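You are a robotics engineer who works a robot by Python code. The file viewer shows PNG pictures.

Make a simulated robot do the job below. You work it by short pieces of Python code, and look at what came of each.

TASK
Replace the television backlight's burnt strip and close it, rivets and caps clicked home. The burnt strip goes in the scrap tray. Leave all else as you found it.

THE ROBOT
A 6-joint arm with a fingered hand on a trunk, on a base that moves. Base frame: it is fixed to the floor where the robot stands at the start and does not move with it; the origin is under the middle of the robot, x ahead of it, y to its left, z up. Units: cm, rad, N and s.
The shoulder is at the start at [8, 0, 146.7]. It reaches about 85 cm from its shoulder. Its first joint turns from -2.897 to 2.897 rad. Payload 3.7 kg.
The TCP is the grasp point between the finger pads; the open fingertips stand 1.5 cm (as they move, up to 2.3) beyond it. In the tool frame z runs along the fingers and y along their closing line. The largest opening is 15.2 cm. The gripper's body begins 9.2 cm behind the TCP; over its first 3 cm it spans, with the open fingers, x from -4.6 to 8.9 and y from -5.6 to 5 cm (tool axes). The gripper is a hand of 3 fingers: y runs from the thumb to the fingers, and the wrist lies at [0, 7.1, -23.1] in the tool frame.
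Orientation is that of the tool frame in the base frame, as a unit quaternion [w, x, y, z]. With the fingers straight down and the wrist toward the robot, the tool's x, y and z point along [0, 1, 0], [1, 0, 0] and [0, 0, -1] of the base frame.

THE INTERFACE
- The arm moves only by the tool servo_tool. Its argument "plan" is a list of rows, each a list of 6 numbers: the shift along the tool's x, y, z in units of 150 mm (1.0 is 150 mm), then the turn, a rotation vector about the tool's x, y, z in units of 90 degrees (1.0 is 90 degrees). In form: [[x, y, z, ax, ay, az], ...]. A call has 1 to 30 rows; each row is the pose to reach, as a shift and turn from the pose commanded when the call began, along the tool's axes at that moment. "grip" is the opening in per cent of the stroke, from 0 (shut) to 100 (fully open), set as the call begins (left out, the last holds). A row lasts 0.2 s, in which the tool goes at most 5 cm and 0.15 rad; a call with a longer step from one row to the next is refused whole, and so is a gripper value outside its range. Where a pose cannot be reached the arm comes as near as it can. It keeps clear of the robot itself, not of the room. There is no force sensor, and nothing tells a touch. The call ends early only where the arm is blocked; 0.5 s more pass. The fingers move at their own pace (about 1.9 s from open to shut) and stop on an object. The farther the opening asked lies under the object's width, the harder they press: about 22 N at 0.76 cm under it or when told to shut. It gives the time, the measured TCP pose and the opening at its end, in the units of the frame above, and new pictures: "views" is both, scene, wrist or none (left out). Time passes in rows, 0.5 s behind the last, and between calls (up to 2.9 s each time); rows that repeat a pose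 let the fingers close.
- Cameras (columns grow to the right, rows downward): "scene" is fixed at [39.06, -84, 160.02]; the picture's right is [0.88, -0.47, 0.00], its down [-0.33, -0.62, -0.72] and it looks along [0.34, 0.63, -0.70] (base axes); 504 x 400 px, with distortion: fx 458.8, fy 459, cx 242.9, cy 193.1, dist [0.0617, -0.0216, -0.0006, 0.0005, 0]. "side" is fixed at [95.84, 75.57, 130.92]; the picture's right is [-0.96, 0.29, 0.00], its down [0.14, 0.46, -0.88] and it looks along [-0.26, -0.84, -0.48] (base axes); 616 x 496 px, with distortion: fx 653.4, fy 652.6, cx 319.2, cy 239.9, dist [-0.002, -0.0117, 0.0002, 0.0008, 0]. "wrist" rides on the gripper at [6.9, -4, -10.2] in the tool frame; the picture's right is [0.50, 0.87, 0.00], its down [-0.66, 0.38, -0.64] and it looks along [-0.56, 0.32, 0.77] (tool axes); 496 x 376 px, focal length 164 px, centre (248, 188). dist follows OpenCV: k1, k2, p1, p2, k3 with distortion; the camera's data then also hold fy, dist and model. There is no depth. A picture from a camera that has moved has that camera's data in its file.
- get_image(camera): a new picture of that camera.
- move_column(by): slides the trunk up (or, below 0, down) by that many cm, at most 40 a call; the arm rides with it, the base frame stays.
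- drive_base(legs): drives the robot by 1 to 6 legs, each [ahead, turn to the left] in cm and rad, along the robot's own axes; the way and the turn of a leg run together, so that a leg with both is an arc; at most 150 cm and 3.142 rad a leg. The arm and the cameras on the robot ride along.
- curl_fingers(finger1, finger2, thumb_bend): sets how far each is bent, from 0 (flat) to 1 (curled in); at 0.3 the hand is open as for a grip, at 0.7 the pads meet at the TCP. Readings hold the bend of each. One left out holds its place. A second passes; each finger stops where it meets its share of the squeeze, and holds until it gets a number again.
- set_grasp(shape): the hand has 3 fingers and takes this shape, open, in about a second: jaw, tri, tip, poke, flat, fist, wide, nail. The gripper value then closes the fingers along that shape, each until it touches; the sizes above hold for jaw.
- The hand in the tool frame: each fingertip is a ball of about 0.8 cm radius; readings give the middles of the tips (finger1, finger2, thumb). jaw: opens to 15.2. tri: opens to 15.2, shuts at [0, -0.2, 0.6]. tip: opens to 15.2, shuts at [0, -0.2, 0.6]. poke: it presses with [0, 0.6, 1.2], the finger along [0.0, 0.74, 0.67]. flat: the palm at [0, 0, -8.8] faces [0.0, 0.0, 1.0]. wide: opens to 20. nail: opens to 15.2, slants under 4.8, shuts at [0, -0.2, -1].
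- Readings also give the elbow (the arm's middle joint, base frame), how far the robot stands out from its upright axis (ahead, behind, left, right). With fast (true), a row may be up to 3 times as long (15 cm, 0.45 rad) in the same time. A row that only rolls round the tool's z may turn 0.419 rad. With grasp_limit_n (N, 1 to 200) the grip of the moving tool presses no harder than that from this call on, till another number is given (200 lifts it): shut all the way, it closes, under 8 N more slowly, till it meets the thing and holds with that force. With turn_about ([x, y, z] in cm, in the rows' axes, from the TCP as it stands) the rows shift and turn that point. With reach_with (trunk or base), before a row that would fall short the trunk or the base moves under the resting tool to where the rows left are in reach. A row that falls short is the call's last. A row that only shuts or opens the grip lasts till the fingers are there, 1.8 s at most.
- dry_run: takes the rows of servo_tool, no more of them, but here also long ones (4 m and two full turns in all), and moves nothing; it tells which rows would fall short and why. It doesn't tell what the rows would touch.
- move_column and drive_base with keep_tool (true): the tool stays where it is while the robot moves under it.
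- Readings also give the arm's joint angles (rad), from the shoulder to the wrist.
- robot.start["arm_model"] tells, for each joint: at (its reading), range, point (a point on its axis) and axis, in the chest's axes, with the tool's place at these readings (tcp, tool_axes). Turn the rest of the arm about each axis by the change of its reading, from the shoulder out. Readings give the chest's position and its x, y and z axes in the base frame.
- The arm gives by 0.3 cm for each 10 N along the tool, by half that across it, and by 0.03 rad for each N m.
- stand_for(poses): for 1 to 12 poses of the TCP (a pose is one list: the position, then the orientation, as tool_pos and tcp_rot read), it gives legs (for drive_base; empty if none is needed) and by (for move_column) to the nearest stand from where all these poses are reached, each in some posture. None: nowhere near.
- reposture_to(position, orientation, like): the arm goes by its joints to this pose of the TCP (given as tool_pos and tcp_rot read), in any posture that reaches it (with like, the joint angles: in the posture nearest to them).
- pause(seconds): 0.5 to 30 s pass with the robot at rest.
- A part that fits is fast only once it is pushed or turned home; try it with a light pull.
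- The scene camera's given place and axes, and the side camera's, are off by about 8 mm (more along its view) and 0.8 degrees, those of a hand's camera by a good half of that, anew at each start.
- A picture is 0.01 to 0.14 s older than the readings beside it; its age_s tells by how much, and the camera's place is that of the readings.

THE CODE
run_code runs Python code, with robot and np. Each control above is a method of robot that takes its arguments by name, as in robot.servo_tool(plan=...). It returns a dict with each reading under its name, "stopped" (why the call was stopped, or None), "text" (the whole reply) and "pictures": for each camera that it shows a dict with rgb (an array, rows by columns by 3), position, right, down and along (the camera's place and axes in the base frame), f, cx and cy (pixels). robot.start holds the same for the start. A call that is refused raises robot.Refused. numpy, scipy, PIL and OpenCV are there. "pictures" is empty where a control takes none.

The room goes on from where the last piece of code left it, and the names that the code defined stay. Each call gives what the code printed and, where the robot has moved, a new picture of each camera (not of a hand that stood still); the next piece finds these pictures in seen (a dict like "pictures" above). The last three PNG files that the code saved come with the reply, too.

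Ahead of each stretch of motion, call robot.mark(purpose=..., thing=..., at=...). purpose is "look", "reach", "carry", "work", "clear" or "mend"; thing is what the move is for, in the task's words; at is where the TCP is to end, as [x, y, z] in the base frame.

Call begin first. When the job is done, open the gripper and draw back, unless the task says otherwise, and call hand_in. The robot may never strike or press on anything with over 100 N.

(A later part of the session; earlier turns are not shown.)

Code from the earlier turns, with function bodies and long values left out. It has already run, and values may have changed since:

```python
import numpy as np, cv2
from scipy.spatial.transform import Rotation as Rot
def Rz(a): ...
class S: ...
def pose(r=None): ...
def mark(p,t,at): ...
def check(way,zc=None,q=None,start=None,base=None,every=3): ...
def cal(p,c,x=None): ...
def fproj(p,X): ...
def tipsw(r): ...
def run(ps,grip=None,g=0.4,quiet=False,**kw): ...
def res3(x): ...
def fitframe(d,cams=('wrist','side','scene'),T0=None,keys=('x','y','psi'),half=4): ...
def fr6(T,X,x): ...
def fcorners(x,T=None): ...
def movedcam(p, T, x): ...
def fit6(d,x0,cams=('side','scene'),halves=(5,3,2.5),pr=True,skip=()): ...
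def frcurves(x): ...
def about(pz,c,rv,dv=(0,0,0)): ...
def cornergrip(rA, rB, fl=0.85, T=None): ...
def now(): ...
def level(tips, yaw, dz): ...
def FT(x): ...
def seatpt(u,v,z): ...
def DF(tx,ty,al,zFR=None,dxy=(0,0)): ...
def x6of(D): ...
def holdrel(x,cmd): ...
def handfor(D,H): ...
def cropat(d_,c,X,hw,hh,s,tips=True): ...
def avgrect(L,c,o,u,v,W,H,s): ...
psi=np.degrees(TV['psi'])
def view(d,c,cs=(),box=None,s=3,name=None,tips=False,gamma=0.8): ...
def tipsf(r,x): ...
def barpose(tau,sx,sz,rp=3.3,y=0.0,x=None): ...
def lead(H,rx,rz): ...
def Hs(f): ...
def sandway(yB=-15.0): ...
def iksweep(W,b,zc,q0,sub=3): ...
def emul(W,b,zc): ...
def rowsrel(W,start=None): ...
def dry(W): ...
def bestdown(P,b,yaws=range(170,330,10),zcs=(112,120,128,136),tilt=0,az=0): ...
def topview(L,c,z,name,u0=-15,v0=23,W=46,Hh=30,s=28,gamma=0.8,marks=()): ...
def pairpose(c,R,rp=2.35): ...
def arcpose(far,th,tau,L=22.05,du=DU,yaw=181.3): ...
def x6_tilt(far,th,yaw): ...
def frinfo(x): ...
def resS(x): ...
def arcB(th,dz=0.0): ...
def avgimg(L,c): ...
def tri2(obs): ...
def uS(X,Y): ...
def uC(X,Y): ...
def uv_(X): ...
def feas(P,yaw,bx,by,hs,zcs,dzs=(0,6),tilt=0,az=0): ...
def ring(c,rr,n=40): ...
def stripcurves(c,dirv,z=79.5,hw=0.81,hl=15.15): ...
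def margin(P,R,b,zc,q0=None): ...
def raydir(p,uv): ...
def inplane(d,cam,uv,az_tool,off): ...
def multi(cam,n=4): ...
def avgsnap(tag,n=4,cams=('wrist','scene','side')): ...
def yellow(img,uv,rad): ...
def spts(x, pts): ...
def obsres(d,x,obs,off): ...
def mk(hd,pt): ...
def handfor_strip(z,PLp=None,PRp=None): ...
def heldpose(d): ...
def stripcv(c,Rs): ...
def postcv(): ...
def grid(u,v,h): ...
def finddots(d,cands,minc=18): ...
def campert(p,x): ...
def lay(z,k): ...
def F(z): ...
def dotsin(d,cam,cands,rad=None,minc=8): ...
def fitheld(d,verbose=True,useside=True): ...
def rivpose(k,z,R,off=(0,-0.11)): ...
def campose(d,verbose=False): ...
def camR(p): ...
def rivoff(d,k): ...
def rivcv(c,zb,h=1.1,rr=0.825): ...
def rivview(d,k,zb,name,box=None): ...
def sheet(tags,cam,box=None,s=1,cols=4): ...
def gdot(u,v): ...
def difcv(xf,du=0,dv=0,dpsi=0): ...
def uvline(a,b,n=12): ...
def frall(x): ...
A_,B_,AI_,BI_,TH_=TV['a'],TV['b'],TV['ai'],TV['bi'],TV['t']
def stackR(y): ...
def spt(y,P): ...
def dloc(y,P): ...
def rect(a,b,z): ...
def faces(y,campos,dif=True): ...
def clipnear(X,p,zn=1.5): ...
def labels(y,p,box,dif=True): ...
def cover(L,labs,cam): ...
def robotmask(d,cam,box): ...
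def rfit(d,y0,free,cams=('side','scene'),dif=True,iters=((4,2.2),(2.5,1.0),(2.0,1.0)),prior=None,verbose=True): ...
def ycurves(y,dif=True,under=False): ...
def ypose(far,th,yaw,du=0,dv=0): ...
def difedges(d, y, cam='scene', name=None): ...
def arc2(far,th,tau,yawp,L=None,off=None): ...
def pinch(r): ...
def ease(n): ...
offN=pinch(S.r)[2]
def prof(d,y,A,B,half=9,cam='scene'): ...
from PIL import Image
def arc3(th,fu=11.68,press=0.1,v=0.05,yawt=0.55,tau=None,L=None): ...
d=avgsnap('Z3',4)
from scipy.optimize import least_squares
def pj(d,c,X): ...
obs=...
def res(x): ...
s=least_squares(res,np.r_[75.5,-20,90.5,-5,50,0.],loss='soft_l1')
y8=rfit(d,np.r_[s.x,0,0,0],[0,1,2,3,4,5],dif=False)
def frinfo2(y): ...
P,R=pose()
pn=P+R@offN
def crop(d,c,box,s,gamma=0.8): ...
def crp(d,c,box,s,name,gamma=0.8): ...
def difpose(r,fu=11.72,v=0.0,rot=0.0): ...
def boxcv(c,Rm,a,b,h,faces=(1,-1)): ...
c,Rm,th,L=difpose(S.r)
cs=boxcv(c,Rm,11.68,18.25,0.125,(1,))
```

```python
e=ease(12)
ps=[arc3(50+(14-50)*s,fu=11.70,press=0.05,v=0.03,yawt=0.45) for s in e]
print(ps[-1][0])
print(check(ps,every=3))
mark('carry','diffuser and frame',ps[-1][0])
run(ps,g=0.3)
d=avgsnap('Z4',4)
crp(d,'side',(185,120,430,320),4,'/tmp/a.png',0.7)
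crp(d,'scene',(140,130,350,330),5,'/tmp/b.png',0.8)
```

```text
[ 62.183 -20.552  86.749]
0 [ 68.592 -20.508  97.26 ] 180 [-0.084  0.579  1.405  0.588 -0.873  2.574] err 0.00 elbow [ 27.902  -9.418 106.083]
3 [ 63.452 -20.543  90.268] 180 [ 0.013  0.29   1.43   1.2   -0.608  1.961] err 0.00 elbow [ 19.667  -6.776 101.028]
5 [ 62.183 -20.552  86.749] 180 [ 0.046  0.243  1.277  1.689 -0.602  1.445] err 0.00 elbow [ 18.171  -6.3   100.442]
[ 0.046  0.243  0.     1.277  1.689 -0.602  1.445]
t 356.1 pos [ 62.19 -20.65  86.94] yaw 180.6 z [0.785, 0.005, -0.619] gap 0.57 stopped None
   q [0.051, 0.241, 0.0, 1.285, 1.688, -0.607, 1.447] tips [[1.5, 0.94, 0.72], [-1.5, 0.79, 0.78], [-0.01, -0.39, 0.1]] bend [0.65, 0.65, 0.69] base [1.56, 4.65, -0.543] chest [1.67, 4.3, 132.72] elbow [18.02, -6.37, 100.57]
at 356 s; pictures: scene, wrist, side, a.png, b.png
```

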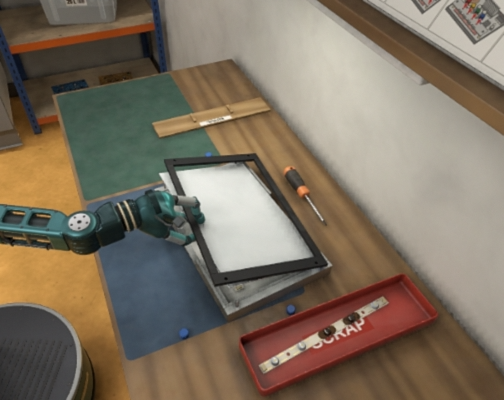

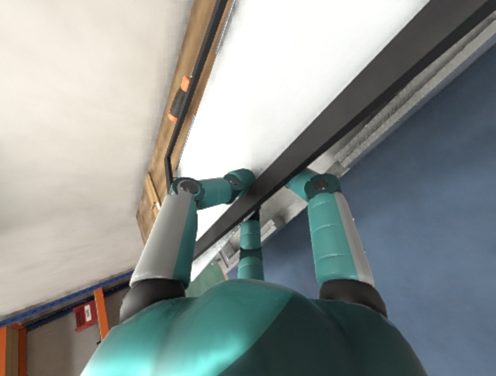

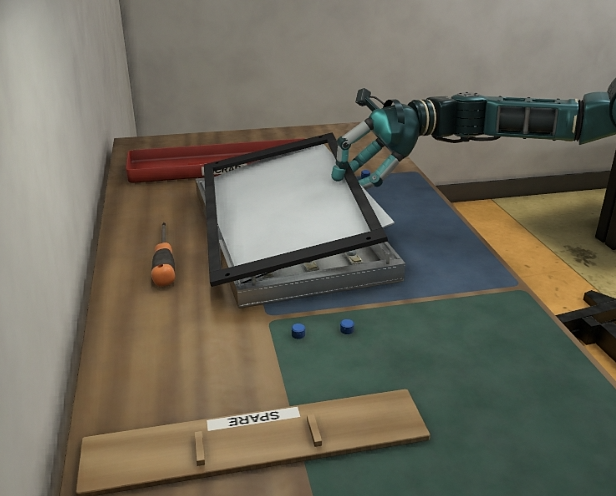

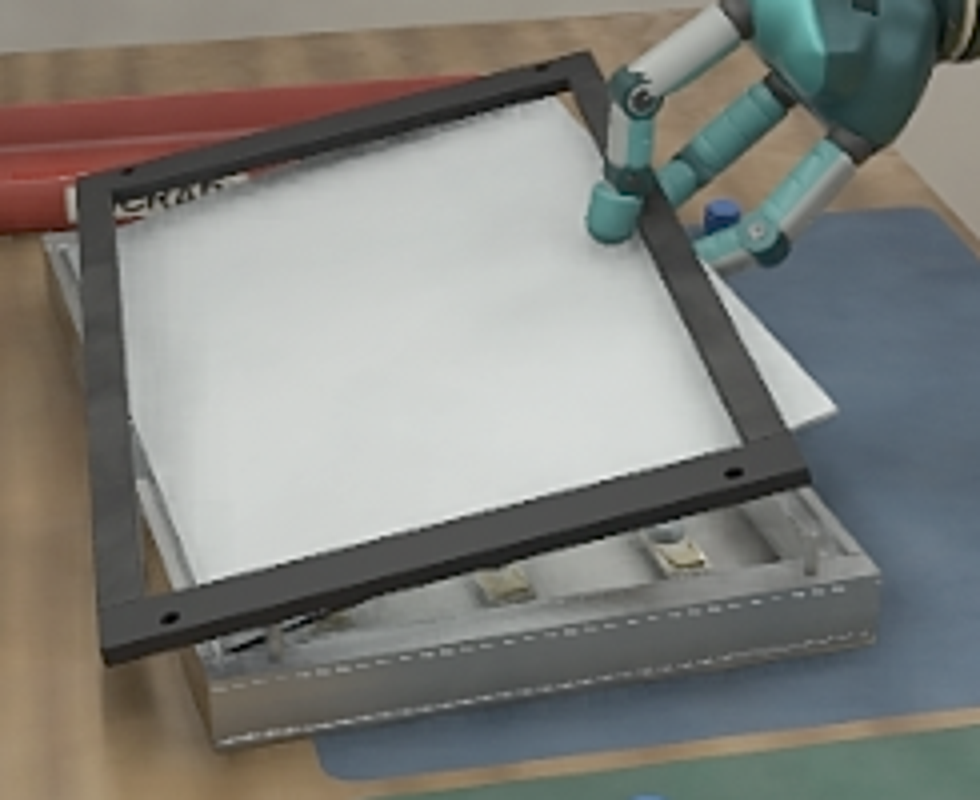

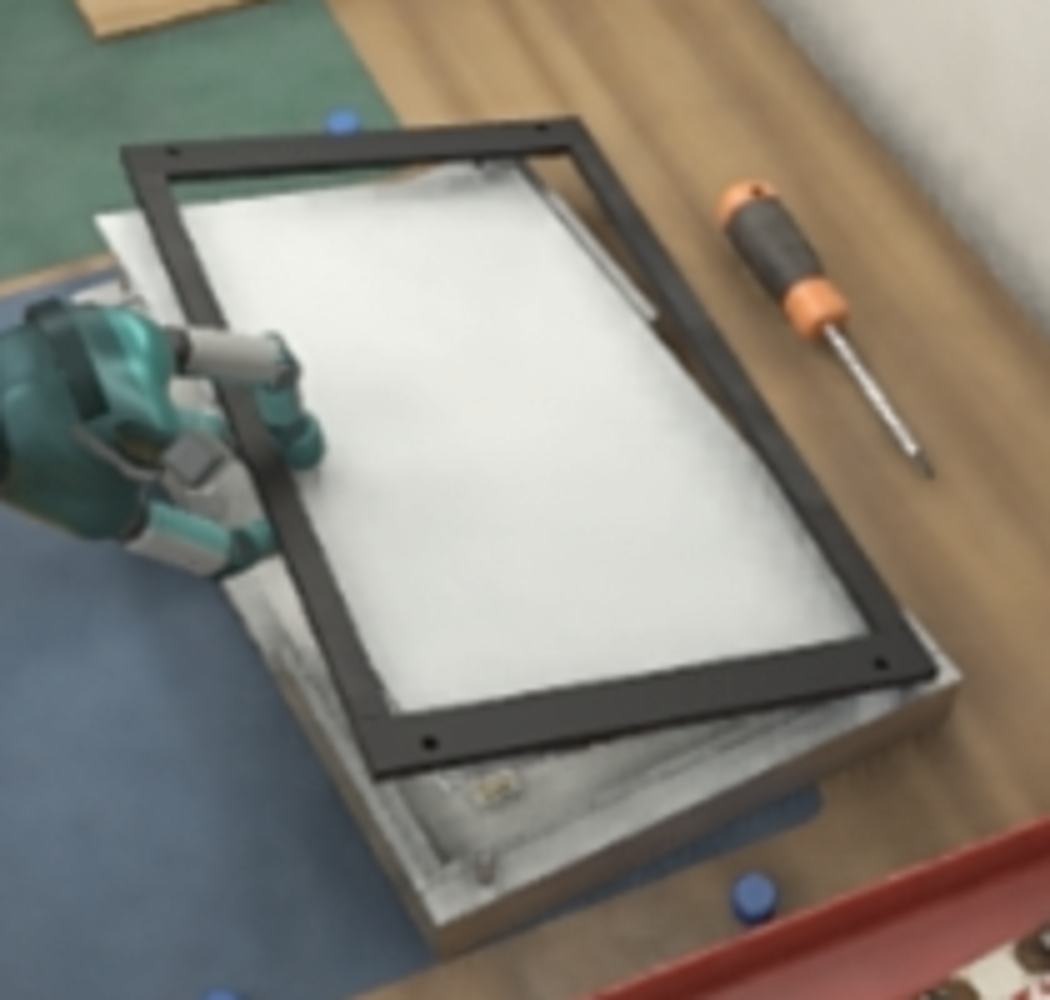

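```python
dZ4=d
def ptfit(d,obs,x0):
    def res(x):
        y=np.r_[x,0,0,0]
        return np.concatenate([pj(d,c,spt(y,[P]))[0]-(np.array(o)-0.5) for c,P,o in obs])
    s=least_squares(res,x0,loss='soft_l1'); print(s.x,np.round(s.fun,1)); return np.r_[s.x,0,0,0]
sd=lambda x,y:(185+x/4,120+y/4); sc=lambda x,y:(140+x/5,130+y/5)
obs=[('side',[9.97,19.16,TH_],sd(170,617)),('side',[-9.97,19.16,TH_],sd(734,473)),('side',[9.97,-19.16,TH_],sd(128,171)),('side',[-9.97,-19.16,TH_],sd(543,68)),
('scene',[9.97,19.16,TH_],sc(542,128)),('scene',[-9.97,19.16,TH_],sc(174,152)),('scene',[9.97,-19.16,TH_],sc(880,664)),('scene',[-9.97,-19.16,TH_],sc(430,742))]
y9=ptfit(d,obs,np.r_[72,-20,84.5,-7,10,0.])
y9=rfit(d,y9,[0,1,2,3,4,5],dif=False)
def studs_in(y):
    Rm=stackR(y); out={}
    for n,(a,b) in dict(FL=(1,1),NL=(-1,1),NR=(-1,-1),FR=(1,-1)).items():
        X=np.array(seatpt(a*9.97,b*19.16,82.97)); q=(X-y[:3])@Rm
        q2=(X+np.array([0,0,-q[2]/Rm[2,2]])-y[:3])@Rm
        out[n]=np.round(np.r_[q2[:2],-q[2]],2)
    return out
print('studs in frame coords (x,y,gap)',studs_in(y9))
print('tips',(np.array(tipsw(S.r))-y9[:3])@stackR(y9))
c,Rm,th,L=difpose(S.r); print(c,th,L)
cs=boxcv(c,Rm,11.68,18.25,0.125,(1,))
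view(d,'side',cs+ycurves(y9,dif=False),(185,120,430,320),4,'/tmp/a.png')
view(d,'scene',cs+ycurves(y9,dif=False),(140,130,350,330),5,'/tmp/b.png')
```

```text
[ 72.442 -19.672  84.918  -7.668  11.569  -1.594] [ 0.   0.1 -0.  -0.   0.1 -0.1 -0.  -0.   0.1 -0.1 -0.  -0.1  0.1 -0.1 -0.   0.2]
y [ 72.44 -19.72  84.83  -7.55  11.52  -1.59   0.     0.     0.  ] rms 13.6 sd [0.01 0.01 0.   0.02 0.03 0.02]
 frame corners (u,v,z) {'FL': [15.76, 18.88, 81.81], 'NL': [-8.4, 22.25, 86.78], 'NR': [-13.69, -17.24, 87.86], 'FR': [10.47, -20.61, 82.89]}
studs in frame coords (x,y,gap) {'FL': array([ 6.55, 19.41,  0.03]), 'NL': array([-13.62,  16.65,   4.04]), 'NR': array([ -8.42, -21.32,   4.04]), 'FR': array([ 11.75, -18.56,   0.02])}
tips [[ -9.83   -3.731  -1.159]
 [-10.12   -0.742  -1.061]
 [ -9.996  -2.225   0.303]]
[ 71.827 -20.541  84.035] 14.601182468872384 21.398413953260818
at 356 s; pictures: a.png, b.png
```

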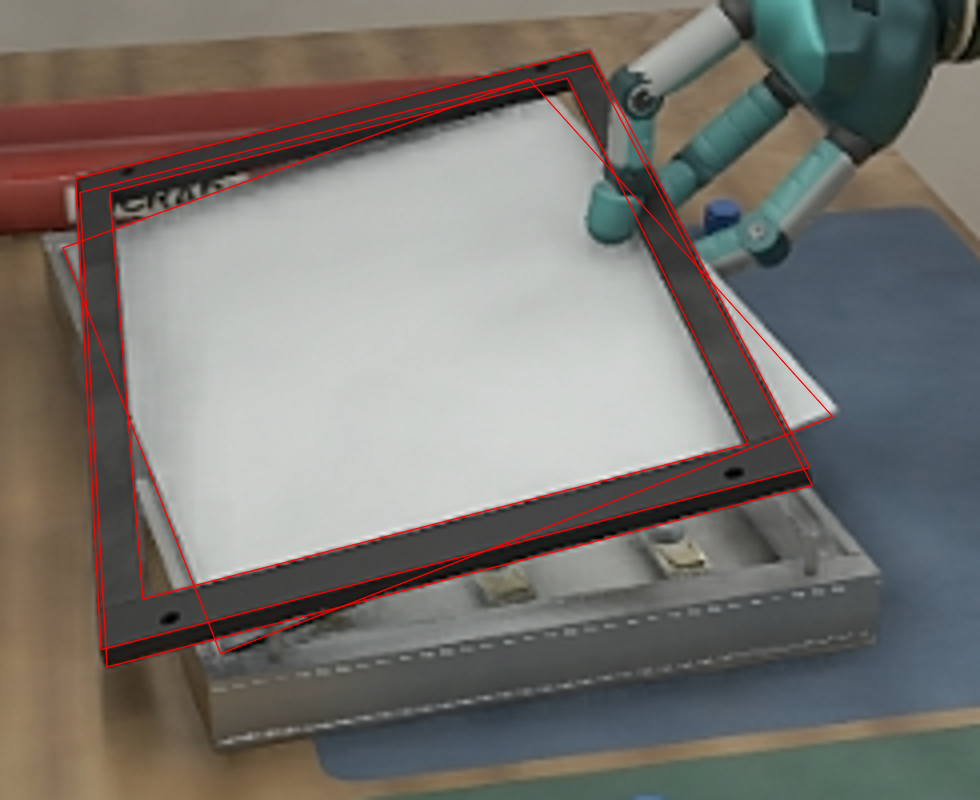

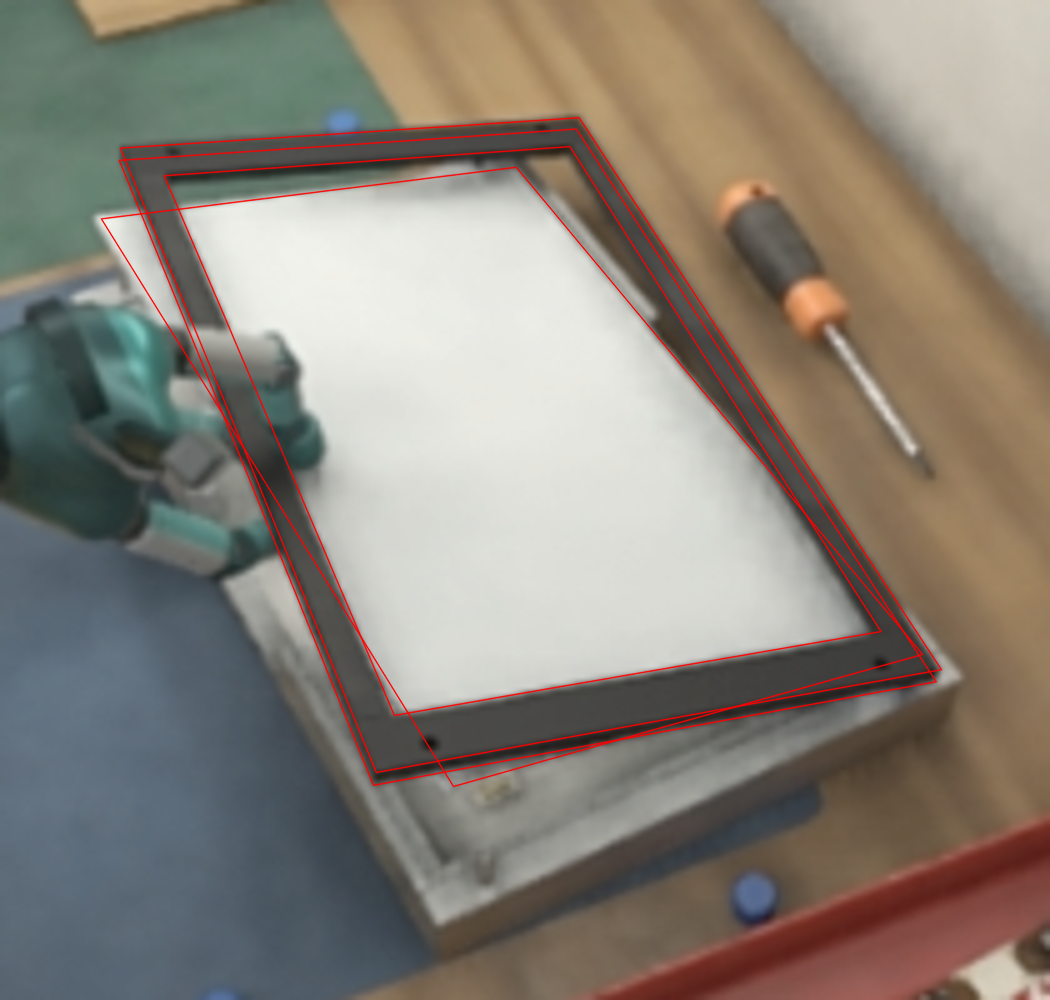

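```python
view(d,'side',cs,(290,120,360,190),13,'/tmp/a.png',gamma=0.9)
view(d,'scene',cs,(200,255,280,315),12,'/tmp/b.png',gamma=1.2)
view(d,'side',cs,(190,160,260,215),13,'/tmp/c.png',gamma=0.9)
```

```text
at 356 s; pictures: a.png, b.png, c.png
```

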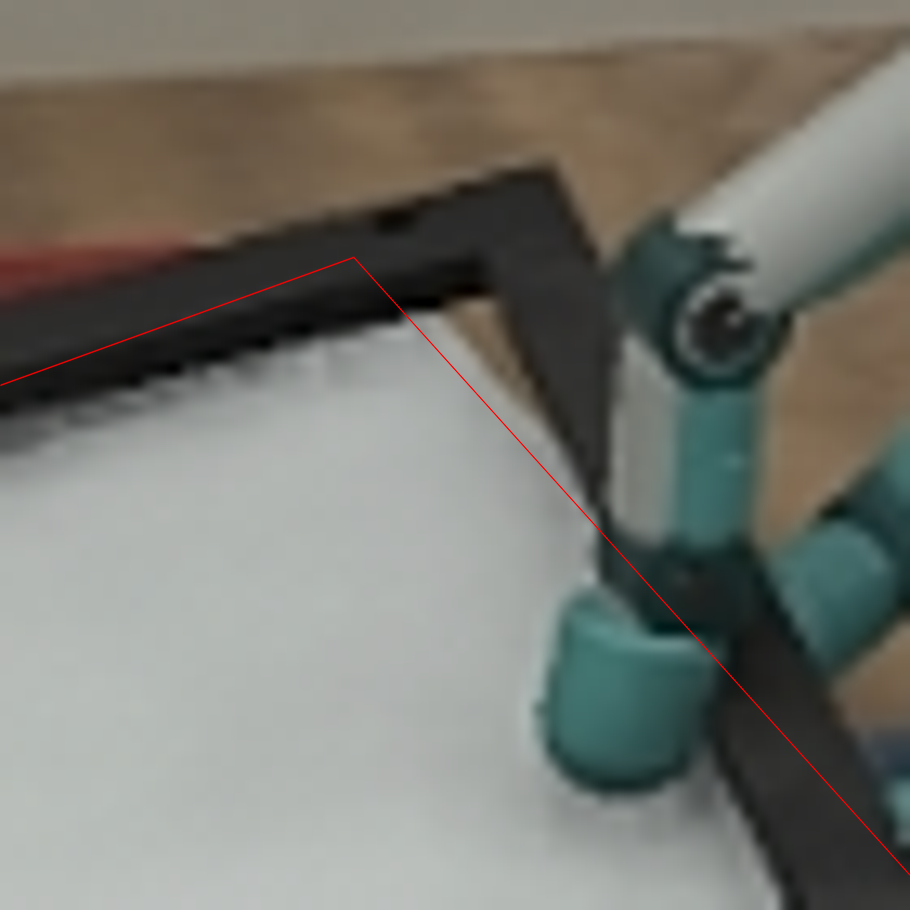

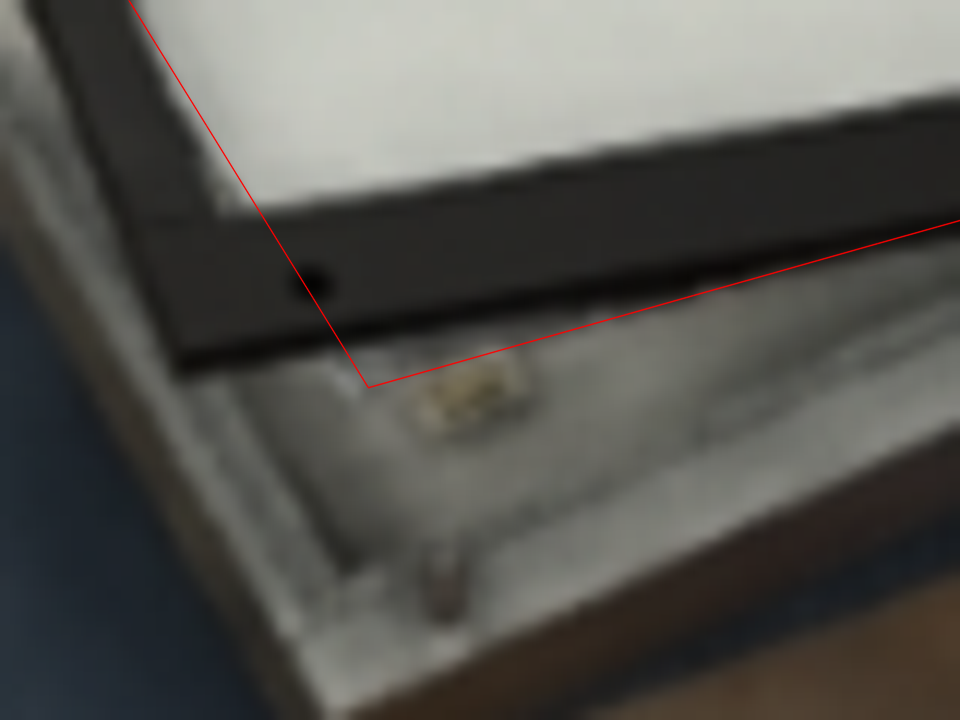

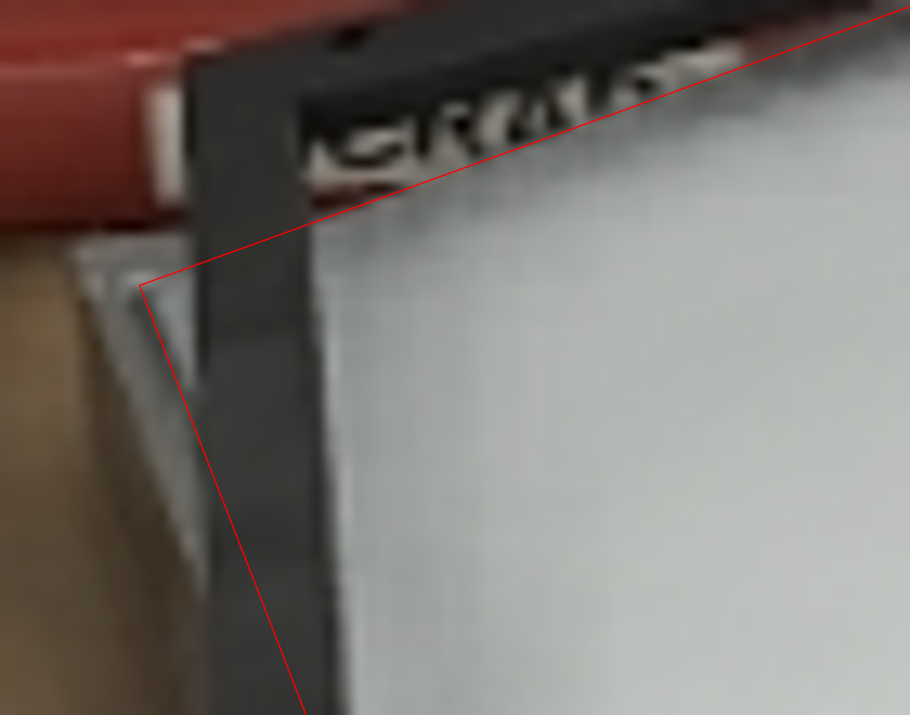

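```python
for i,e in enumerate(S.pics):
    r=e.get('r')
    if r is None: continue
    if 60<r['time_s']<215:
        P,R=pose(r)
        print(i,e.get('tag'),r['time_s'],P,'tilt %.0f'%np.degrees(np.arccos(-R[2,2])),'yaw %.0f'%(np.degrees(np.arctan2(R[1,0],R[0,0]))+270),r.get('shape'),r['finger_gap'],r.get('bend'))
```

```text
24 aboveNR 64.2 [ 61.64 -39.8   86.34] tilt 0 yaw 165 nail 3.37 [0.69, 0.69, 0.51]
25 atNR 65.7 [ 61.65 -39.83  82.25] tilt 0 yaw 165 nail 3.31 [0.67, 0.66, 0.53]
26 gripNR 67.2 [ 61.48 -39.78  82.36] tilt 0 yaw 165 nail 1.43 [0.72, 0.72, 0.58]
27 NRdown 67.9 [ 61.6  -39.86  82.32] tilt 0 yaw 165 nail 1.48 [0.72, 0.72, 0.59]
28 NRpull1 68.9 [ 61.53 -39.84  82.45] tilt 0 yaw 165 nail 1.25 [0.73, 0.72, 0.59]
29 NRpull2 70.2 [ 61.64 -39.97  83.21] tilt 0 yaw 165 nail 1.23 [0.73, 0.72, 0.59]
30 parkNR 72.7 [ 50.39 -38.88  78.67] tilt 0 yaw 165 nail 1.24 [0.73, 0.72, 0.59]
31 relNR 74.0 [ 50.4  -38.89  78.69] tilt 0 yaw 165 nail 3.26 [0.67, 0.67, 0.52]
32 aboveBar 76.5 [ 59.13 -20.72  83.98] tilt 0 yaw 180 nail 4.2 [0.64, 0.63, 0.49]
33 atBar 77.6 [ 59.13 -20.71  81.61] tilt 0 yaw 180 nail 4.2 [0.64, 0.63, 0.49]
34 gripBar 79.3 [ 59.12 -20.71  81.64] tilt 0 yaw 180 nail 1.64 [0.74, 0.71, 0.55]
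35 liftBar1 80.7 [ 59.03 -20.7   82.62] tilt 0 yaw 180 nail 0.02 [0.82, 0.73, 0.62]
36 atBar2 85.9 [ 58.97 -20.63  82.07] tilt 20 yaw 180 jaw 5.11 [0.57, 0.56, 0.56]
37 gripBar2 88.2 [ 58.83 -20.71  81.89] tilt 20 yaw 180 jaw 1.56 [0.67, 0.67, 0.63]
38 liftBar2 89.5 [ 59.15 -20.53  82.94] tilt 20 yaw 181 jaw 1.5 [0.72, 0.72, 0.64]
39 reseat 91.4 [ 59.18 -20.58  82.14] tilt 20 yaw 180 jaw 3.65 [0.6, 0.6, 0.61]
40 gripBar3 93.7 [ 59.33 -20.63  82.31] tilt 15 yaw 181 fingers 2.19 [0.6, 0.6, 0.68]
41 liftBar3 95.3 [ 59.45 -20.66  83.09] tilt 15 yaw 180 fingers 2.19 [0.6, 0.6, 0.68]
42 pitch1 96.9 [ 59.33 -20.66  83.24] tilt 21 yaw 180 fingers 2.22 [0.6, 0.6, 0.68]
43 reseat2 100.7 [ 59.4  -21.94  87.56] tilt 12 yaw 181 jaw 4.81 [0.57, 0.57, 0.57]
44 aboveCorner 110.7 [63.64 -5.63 85.49] tilt 0 yaw 194 fingers 10.97 [0.35, 0.3, 0.34]
45 atCorner 112.4 [63.7  -5.62 82.67] tilt 1 yaw 194 fingers 9.74 [0.35, 0.3, 0.41]
46 gripCorner 114.7 [63.21 -5.21 82.63] tilt 1 yaw 195 fingers 9.76 [0.35, 0.38, 0.43]
47 liftC1 116.2 [63.13 -5.24 83.56] tilt 1 yaw 195 fingers 10.03 [0.35, 0.38, 0.42]
48 liftC2 117.4 [63.13 -5.14 84.04] tilt 2 yaw 195 fingers 10.18 [0.35, 0.38, 0.41]
49 liftC2b 117.4 [63.13 -5.14 84.04] tilt 2 yaw 195 fingers 10.18 [0.35, 0.38, 0.41]
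50 liftC2c 119.4 [63.13 -5.14 84.05] tilt 2 yaw 195 fingers 10.19 [0.34, 0.38, 0.41]
51 t 119.4 [63.13 -5.14 84.05] tilt 2 yaw 195 fingers 10.19 [0.34, 0.38, 0.41]
52 reseat3 121.6 [62.99 -5.1  82.94] tilt 3 yaw 195 fingers 9.88 [0.35, 0.31, 0.41]
53 innerset 122.9 [63.1  -5.23 82.6 ] tilt 0 yaw 195 fingers 9.78 [0.35, 0.31, 0.42]
54 gripC2 124.1 [62.88 -5.31 82.58] tilt 0 yaw 196 fingers 9.94 [0.36, 0.39, 0.41]
55 aboveG2 128.6 [60.25 -2.18 85.28] tilt 6 yaw 241 jaw 5.31 [0.56, 0.56, 0.56]
56 gripG2 131.1 [59.99 -2.26 82.44] tilt 6 yaw 240 jaw 2.99 [0.65, 0.65, 0.6]
57 A1 132.0 [59.96 -2.13 83.25] tilt 5 yaw 241 jaw 2.98 [0.65, 0.66, 0.61]
58 A2 133.6 [60.06 -2.34 85.67] tilt 2 yaw 240 jaw 2.93 [0.66, 0.66, 0.61]
59 A3 134.5 [60.21 -2.13 85.76] tilt 2 yaw 240 jaw 2.93 [0.66, 0.66, 0.61]
60 A4 136.3 [60.24 -2.31 85.62] tilt 2 yaw 240 jaw 2.93 [0.66, 0.66, 0.61]
61 A5 137.4 [60.41 -2.17 86.92] tilt 4 yaw 240 jaw 2.94 [0.65, 0.66, 0.61]
62 A6 138.4 [60.41 -2.13 86.91] tilt 5 yaw 240 jaw 2.94 [0.65, 0.66, 0.61]
63 A7 139.1 [60.02 -2.09 86.94] tilt 5 yaw 240 jaw 2.74 [0.66, 0.68, 0.62]
64 reseat4 140.5 [59.95 -1.73 82.92] tilt 8 yaw 240 jaw 2.73 [0.66, 0.68, 0.62]
65 up1 141.1 [59.98 -1.84 83.4 ] tilt 8 yaw 241 jaw 2.72 [0.65, 0.68, 0.62]
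66 atB 145.4 [ 59.7  -20.61  82.24] tilt 18 yaw 180 jaw 5.78 [0.55, 0.55, 0.55]
67 gripB 147.2 [ 59.8  -20.61  82.63] tilt 18 yaw 180 fingers 2.76 [0.54, 0.54, 0.7]
68 B1 148.3 [ 59.9  -20.69  83.54] tilt 17 yaw 180 fingers 2.35 [0.55, 0.54, 0.7]
69 atB2 152.6 [ 59.19 -20.64  82.42] tilt 56 yaw 180 fingers 4.88 [0.55, 0.55, 0.55]
70 gripB2 155.3 [ 59.38 -20.71  82.57] tilt 61 yaw 181 fingers 2.5 [0.54, 0.54, 0.79]
71 B2 156.3 [ 59.31 -20.64  83.21] tilt 60 yaw 180 fingers 2.37 [0.54, 0.53, 0.75]
72 B3 157.6 [ 59.37 -20.77  84.33] tilt 60 yaw 180 fingers 2.25 [0.55, 0.53, 0.75]
73 B4 158.9 [ 59.52 -20.87  85.76] tilt 58 yaw 180 fingers 2.25 [0.54, 0.52, 0.75]
74 B5 160.2 [ 58.94 -21.48  86.01] tilt 57 yaw 182 fingers 2.31 [0.54, 0.52, 0.75]
75 B6 161.3 [ 58.77 -21.36  84.88] tilt 60 yaw 182 fingers 2.42 [0.54, 0.52, 0.77]
76 B7 163.0 [ 58.79 -21.27  84.19] tilt 63 yaw 182 fingers 2.44 [0.54, 0.53, 0.76]
77 B8 163.8 [ 58.11 -21.33  84.2 ] tilt 63 yaw 182 fingers 2.46 [0.54, 0.53, 0.75]
78 relB 166.0 [ 54.31 -21.22  83.84] tilt 63 yaw 182 fingers 5.57 [0.56, 0.56, 0.5]
79 stand2 174.3 [ 31.24 -28.41  90.11] tilt 63 yaw 149 fingers 5.57 [0.56, 0.56, 0.5]
80 preS 177.7 [ 56.72 -21.25  81.88] tilt 60 yaw 181 fingers 5.37 [0.62, 0.62, 0.46]
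81 gripS 181.5 [ 60.48 -20.92  82.08] tilt 61 yaw 181 fingers 1.3 [0.6, 0.59, 0.75]
82 S30 183.8 [ 63.76 -20.95  92.67] tilt 42 yaw 181 fingers 1.2 [0.6, 0.59, 0.77]
83 S72 186.2 [ 76.28 -20.59 102.61] tilt 16 yaw 181 fingers 1.24 [0.6, 0.6, 0.72]
84 Shang 188.3 [ 76.71 -20.5  106.65] tilt 17 yaw 181 fingers 1.21 [0.6, 0.6, 0.73]
85 Sstand 192.1 [ 50.76 -15.36 100.14] tilt 17 yaw 181 fingers 1.19 [0.6, 0.6, 0.73]
86 Slow 196.2 [ 35.33 -15.92  80.13] tilt 58 yaw 181 fingers 1.13 [0.6, 0.6, 0.77]
87 Sdown 199.7 [ 30.2  -15.86  78.16] tilt 60 yaw 181 fingers 5.26 [0.62, 0.62, 0.47]
88 aboveRR 211.3 [ 71.39 -29.64  83.55] tilt 0 yaw 240 nail 4.09 [0.68, 0.68, 0.5]
89 gripRR 214.3 [ 71.38 -29.75  79.63] tilt 0 yaw 240 nail 1.41 [0.73, 0.73, 0.58]
at 356 s; pictures: none, as the robot has not moved
```

```python
view(d,'side',cs,(360,185,405,235),18,'/tmp/a.png',gamma=0.9)
view(d,'scene',cs,(150,160,195,200),20,'/tmp/b.png',gamma=1.0)
view(d,'side',cs,(210,230,275,295),14,'/tmp/c.png',gamma=0.9)
```

```text
at 356 s; pictures: a.png, b.png, c.png
```

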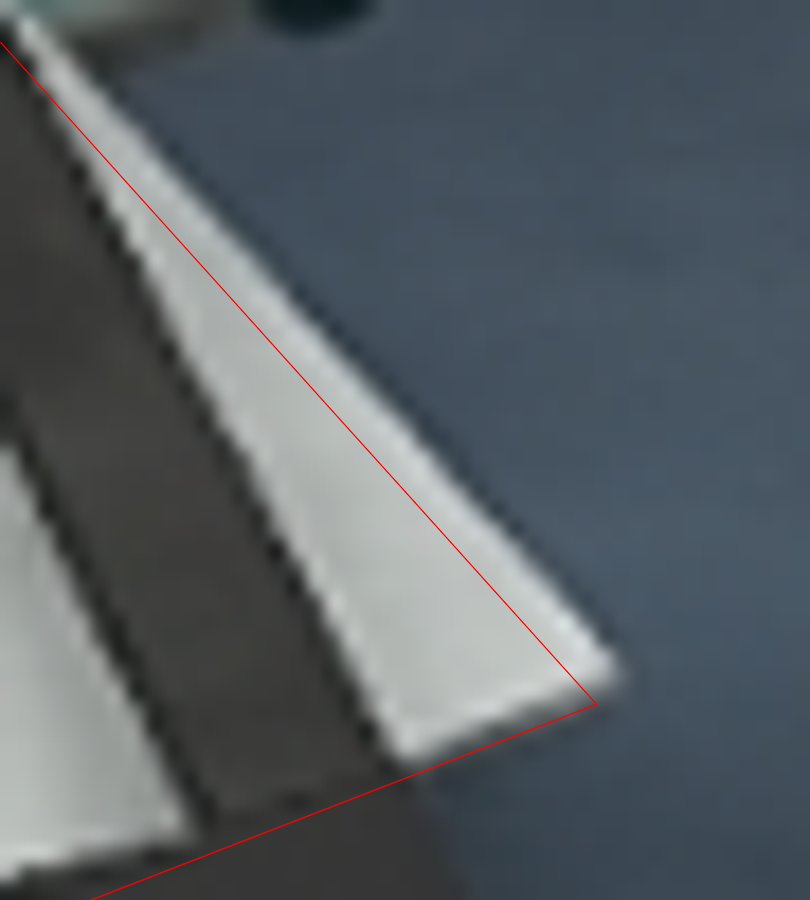

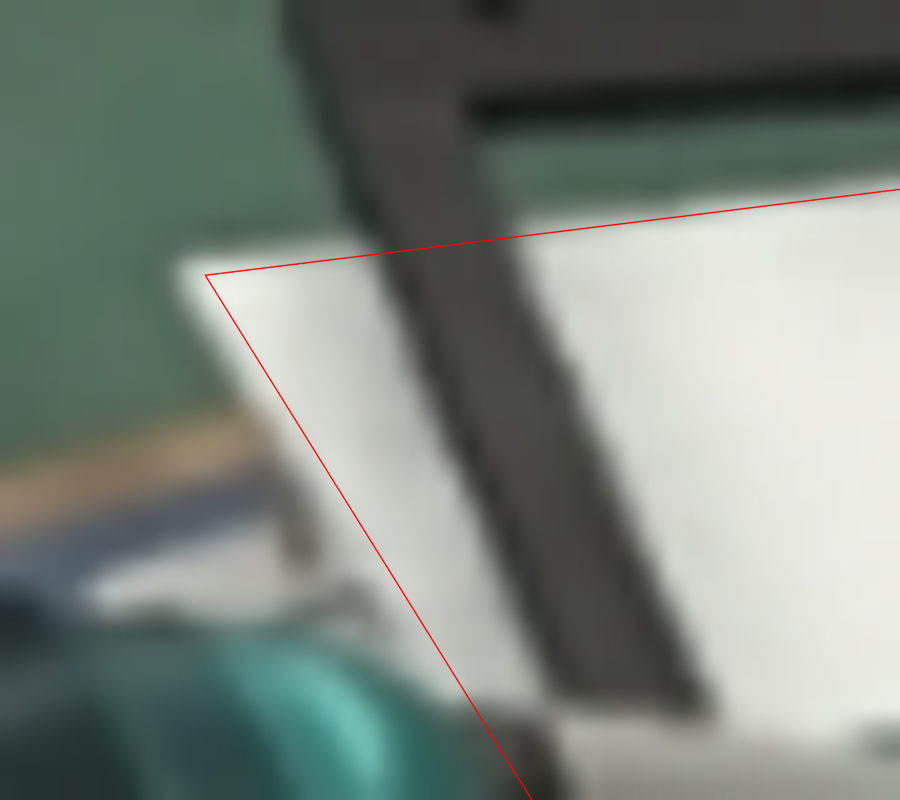

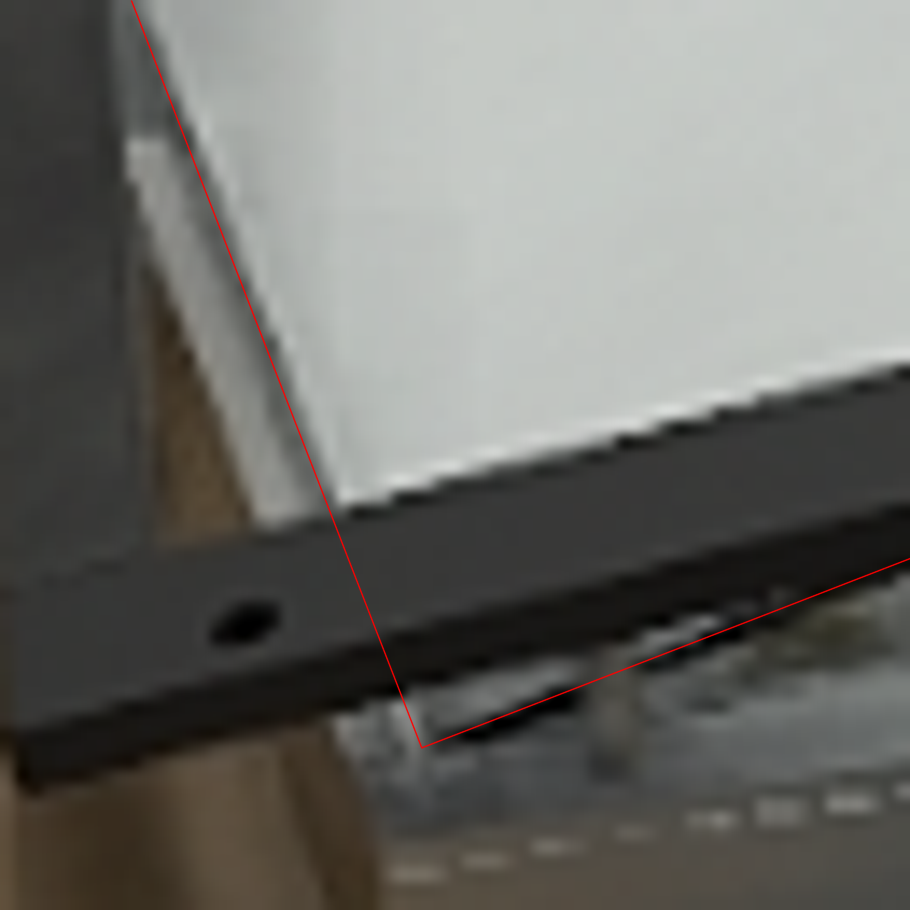

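```python
e=ease(8)
ps=[arc3(14+(-0.6-14)*s,fu=11.70+0.23*min(1,s*1.6),press=0.05,v=0.06,yawt=0.5,tau=min(60,60-43*(14+(-0.6-14)*s)/70)) for s in e]
print(ps[-1][0])
print(check(ps,every=3))
mark('carry','diffuser',ps[-1][0])
run(ps,g=0.3)
d=avgsnap('Z5',4); dZ5=d
crp(d,'side',(185,130,430,320),4,'/tmp/a.png',0.7)
crp(d,'scene',(140,140,350,330),5,'/tmp/b.png',0.8)
```

```text
[ 61.709 -20.526  81.329]
0 [ 62.089 -20.523  86.212] 180 [ 0.05   0.243  1.243  1.764 -0.614  1.364] err 0.00 elbow [ 18.144  -6.314 100.441]
3 [ 61.709 -20.526  81.329] 180 [ 0.071  0.334  0.77   2.302 -0.881  0.741] err 0.00 elbow [ 20.383  -8.183 101.637]
[ 0.071  0.334  0.     0.77   2.302 -0.881  0.741]
t 358.1 pos [ 61.43 -20.58  81.38] yaw 179.7 z [0.872, 0.007, -0.489] gap 0.69 stopped None
   q [0.073, 0.332, 0.0, 0.768, 2.316, -0.89, 0.735] tips [[1.54, 0.9, 0.69], [-1.72, 0.98, 0.6], [-0.01, -0.39, 0.1]] bend [0.65, 0.64, 0.68] base [1.56, 4.65, -0.543] chest [1.55, 4.37, 132.68] elbow [20.34, -8.32, 101.51]
at 358 s; pictures: scene, wrist, side, a.png, b.png
```

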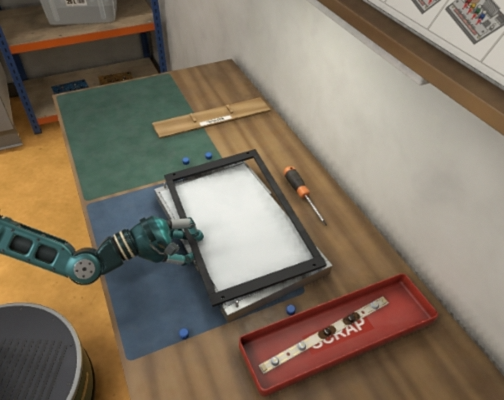

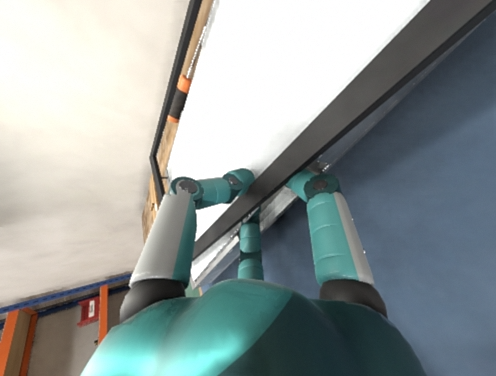

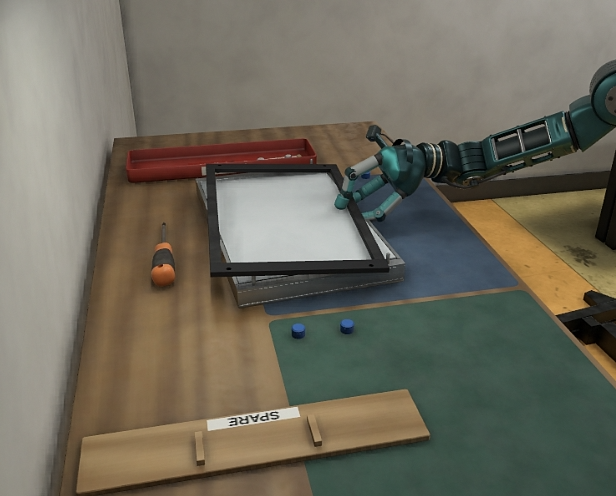

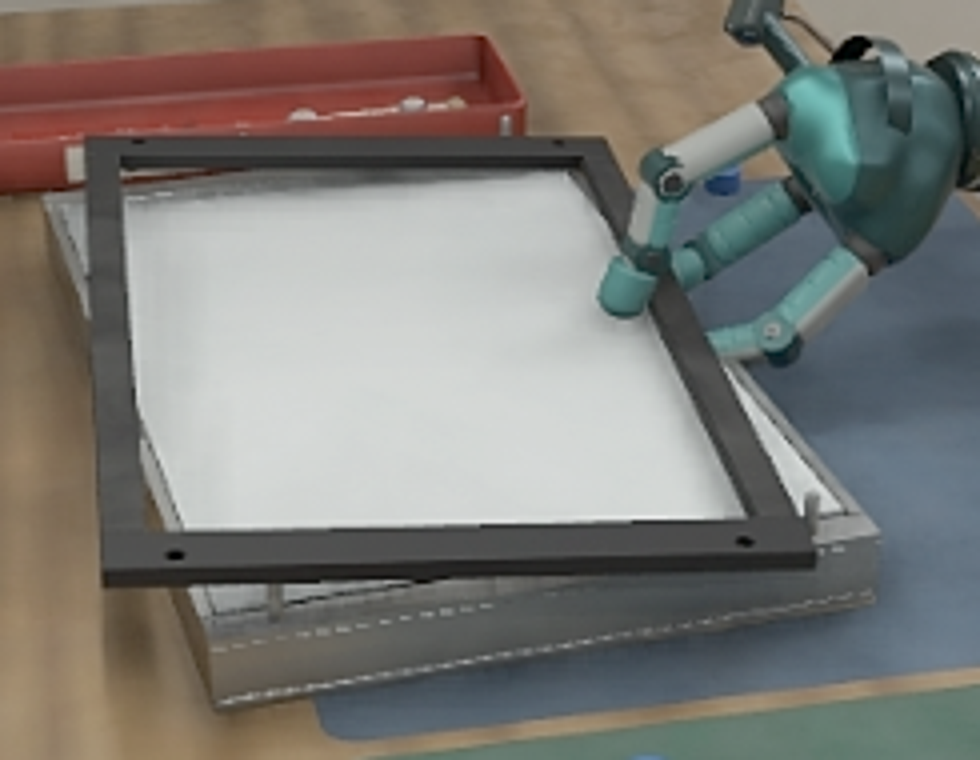

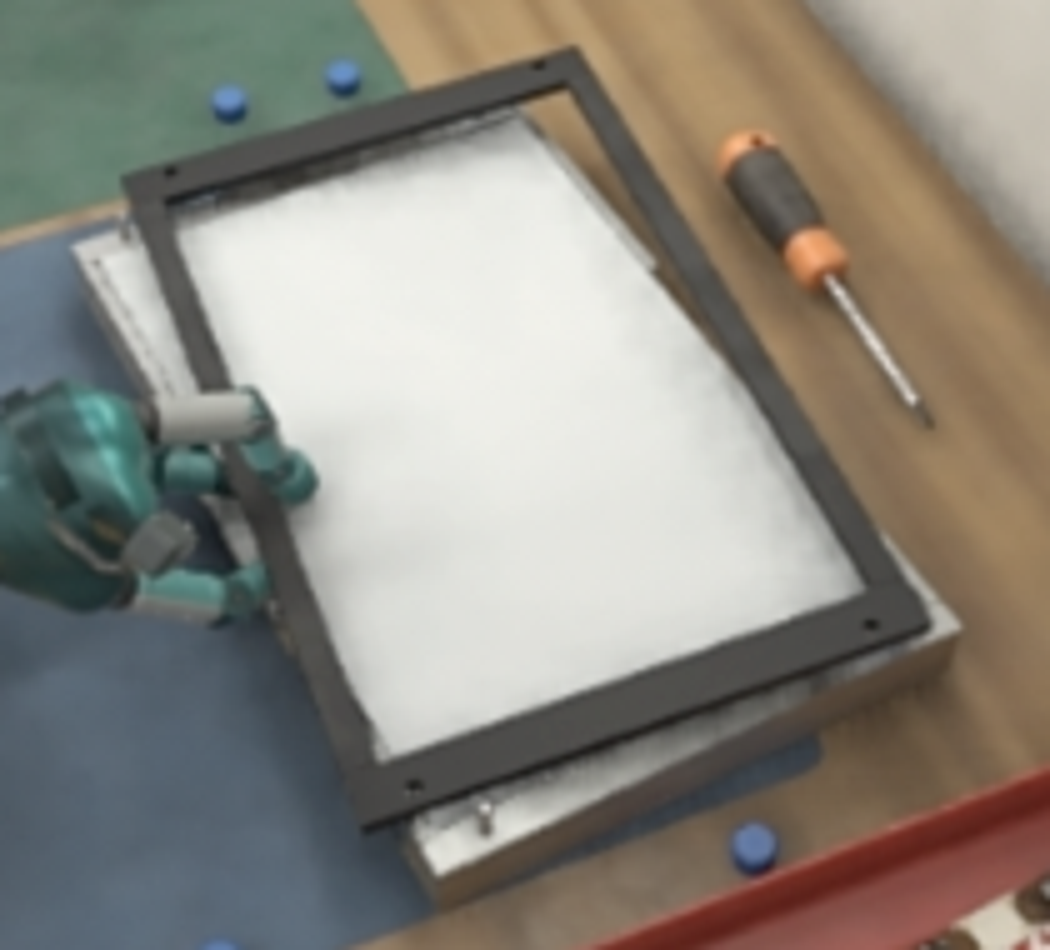

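```python
cT=np.array(seatpt(0,0,81.10)); RT=Rz(np.radians(psi))
wallin=boxcv(np.array(seatpt(0,0,81.25)),RT,11.88,18.45,0,(1,))
view(d,'side',[],(355,205,410,275),14,'/tmp/a.png',gamma=0.9)
view(d,'side',[],(222,255,300,300),13,'/tmp/b.png',gamma=0.6)
view(d,'side',[],(190,160,345,205),7,'/tmp/c.png',gamma=0.8)
sd=lambda x,y:(185+x/4,130+y/4); sc=lambda x,y:(140+x/5,140+y/5)
obs=[('side',[9.97,19.16,TH_],sd(175,554)),('side',[-9.97,19.16,TH_],sd(744,541)),('side',[9.97,-19.16,TH_],sd(139,141)),('side',[-9.97,-19.16,TH_],sd(559,143)),
('scene',[9.97,19.16,TH_],sc(539,65)),('scene',[-9.97,19.16,TH_],sc(170,172)),('scene',[9.97,-19.16,TH_],sc(870,625)),('scene',[-9.97,-19.16,TH_],sc(414,785))]
y10=ptfit(d,obs,np.r_[72,-20,82,-7,-4,0.])
y10=rfit(d,y10,[0,1,2,3,4,5],dif=False)
print(studs_in(y10))
print('tips',(np.array(tipsw(S.r))-y10[:3])@stackR(y10), [np.round(uv_(t),2) for t in tipsw(S.r)])
```

```text
[ 72.132 -19.609  82.435  -7.727  -3.768   0.595] [-0.   0.1  0.2  0.1 -0.  -0.1 -0.1 -0.1 -0.   0.   0.3 -0.2 -0.1 -0.  -0.1  0.2]
y [ 72.14 -19.7   82.33  -7.53  -3.79   0.54   0.     0.     0.  ] rms 14.0 sd [0.01 0.01 0.   0.02 0.03 0.02]
 frame corners (u,v,z) {'FL': [15.77, 18.87, 83.34], 'NL': [-8.84, 22.29, 81.69], 'NR': [-14.3, -17.19, 81.32], 'FR': [10.3, -20.61, 82.97]}
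{'FL': array([ 6.65, 19.42, -0.02]), 'NL': array([-13.14,  16.67,  -1.35]), 'NR': array([ -7.88, -21.29,  -1.36]), 'FR': array([ 11.92, -18.54,  -0.03])}
tips [[-10.248  -3.788  -1.371]
 [-10.806  -0.574  -1.372]
 [-10.247  -2.231   0.04 ]] [array([-9.82, -1.5 , 80.25]), array([-9.93,  1.76, 80.24]), array([-9.7 ,  0.04, 81.67])]
at 358 s; pictures: a.png, b.png, c.png
```

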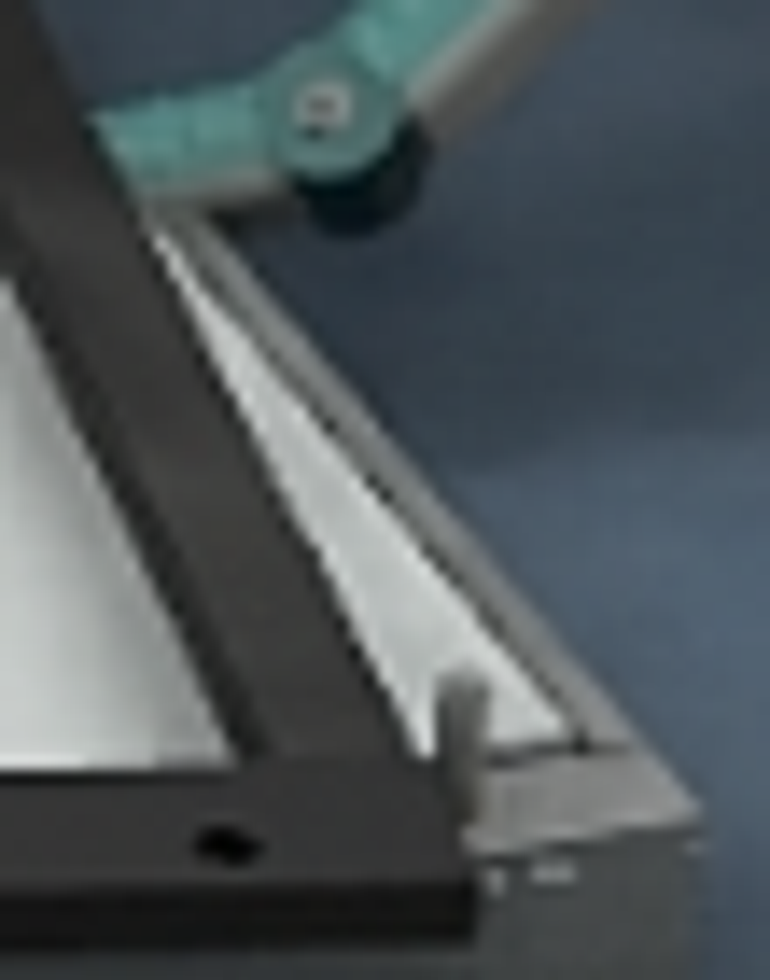

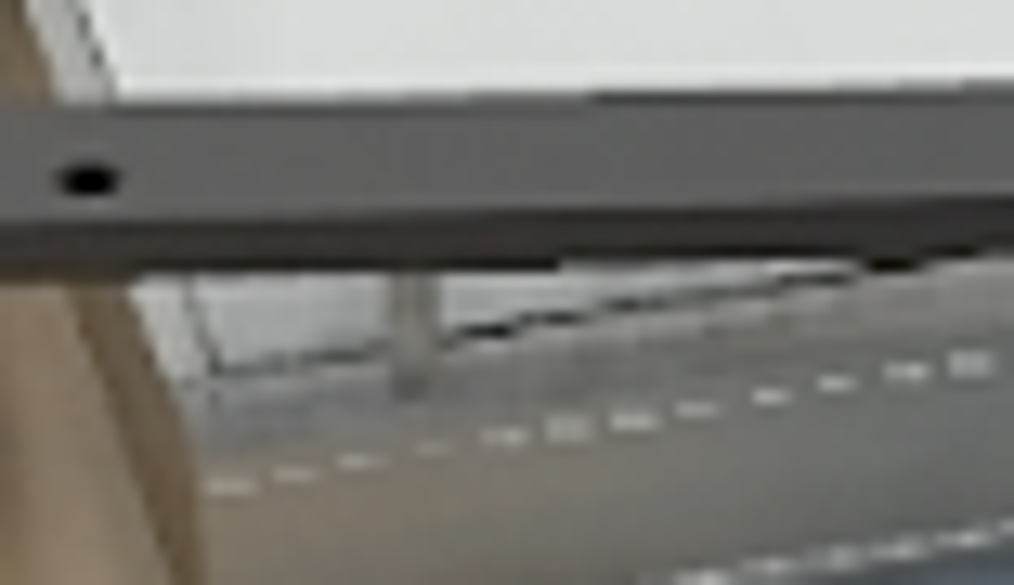

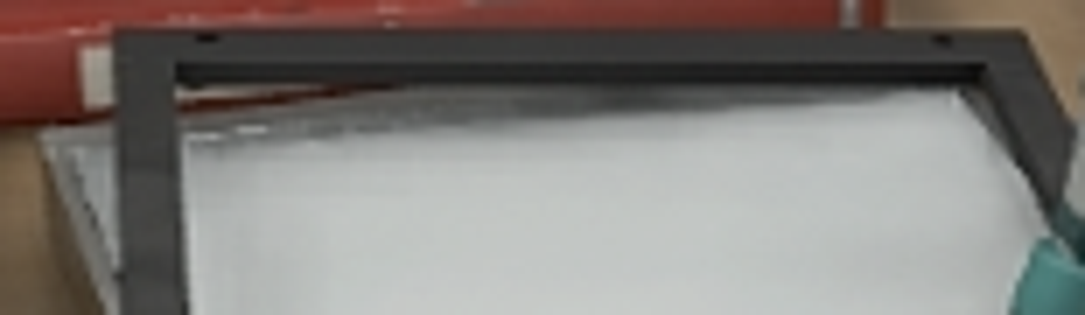

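```python
wallout=boxcv(np.array(seatpt(0,0,81.25)),RT,12.45,19.93,0,(1,))
view(d,'scene',[],(205,275,275,325),14,'/tmp/a.png',gamma=1.0)
view(d,'scene',wallin+wallout,(205,275,275,325),14,'/tmp/b.png',gamma=1.0)
view(d,'side',wallin+wallout,(290,160,355,200),15,'/tmp/c.png',gamma=0.8)
```

```text
at 358 s; pictures: a.png, b.png, c.png
```

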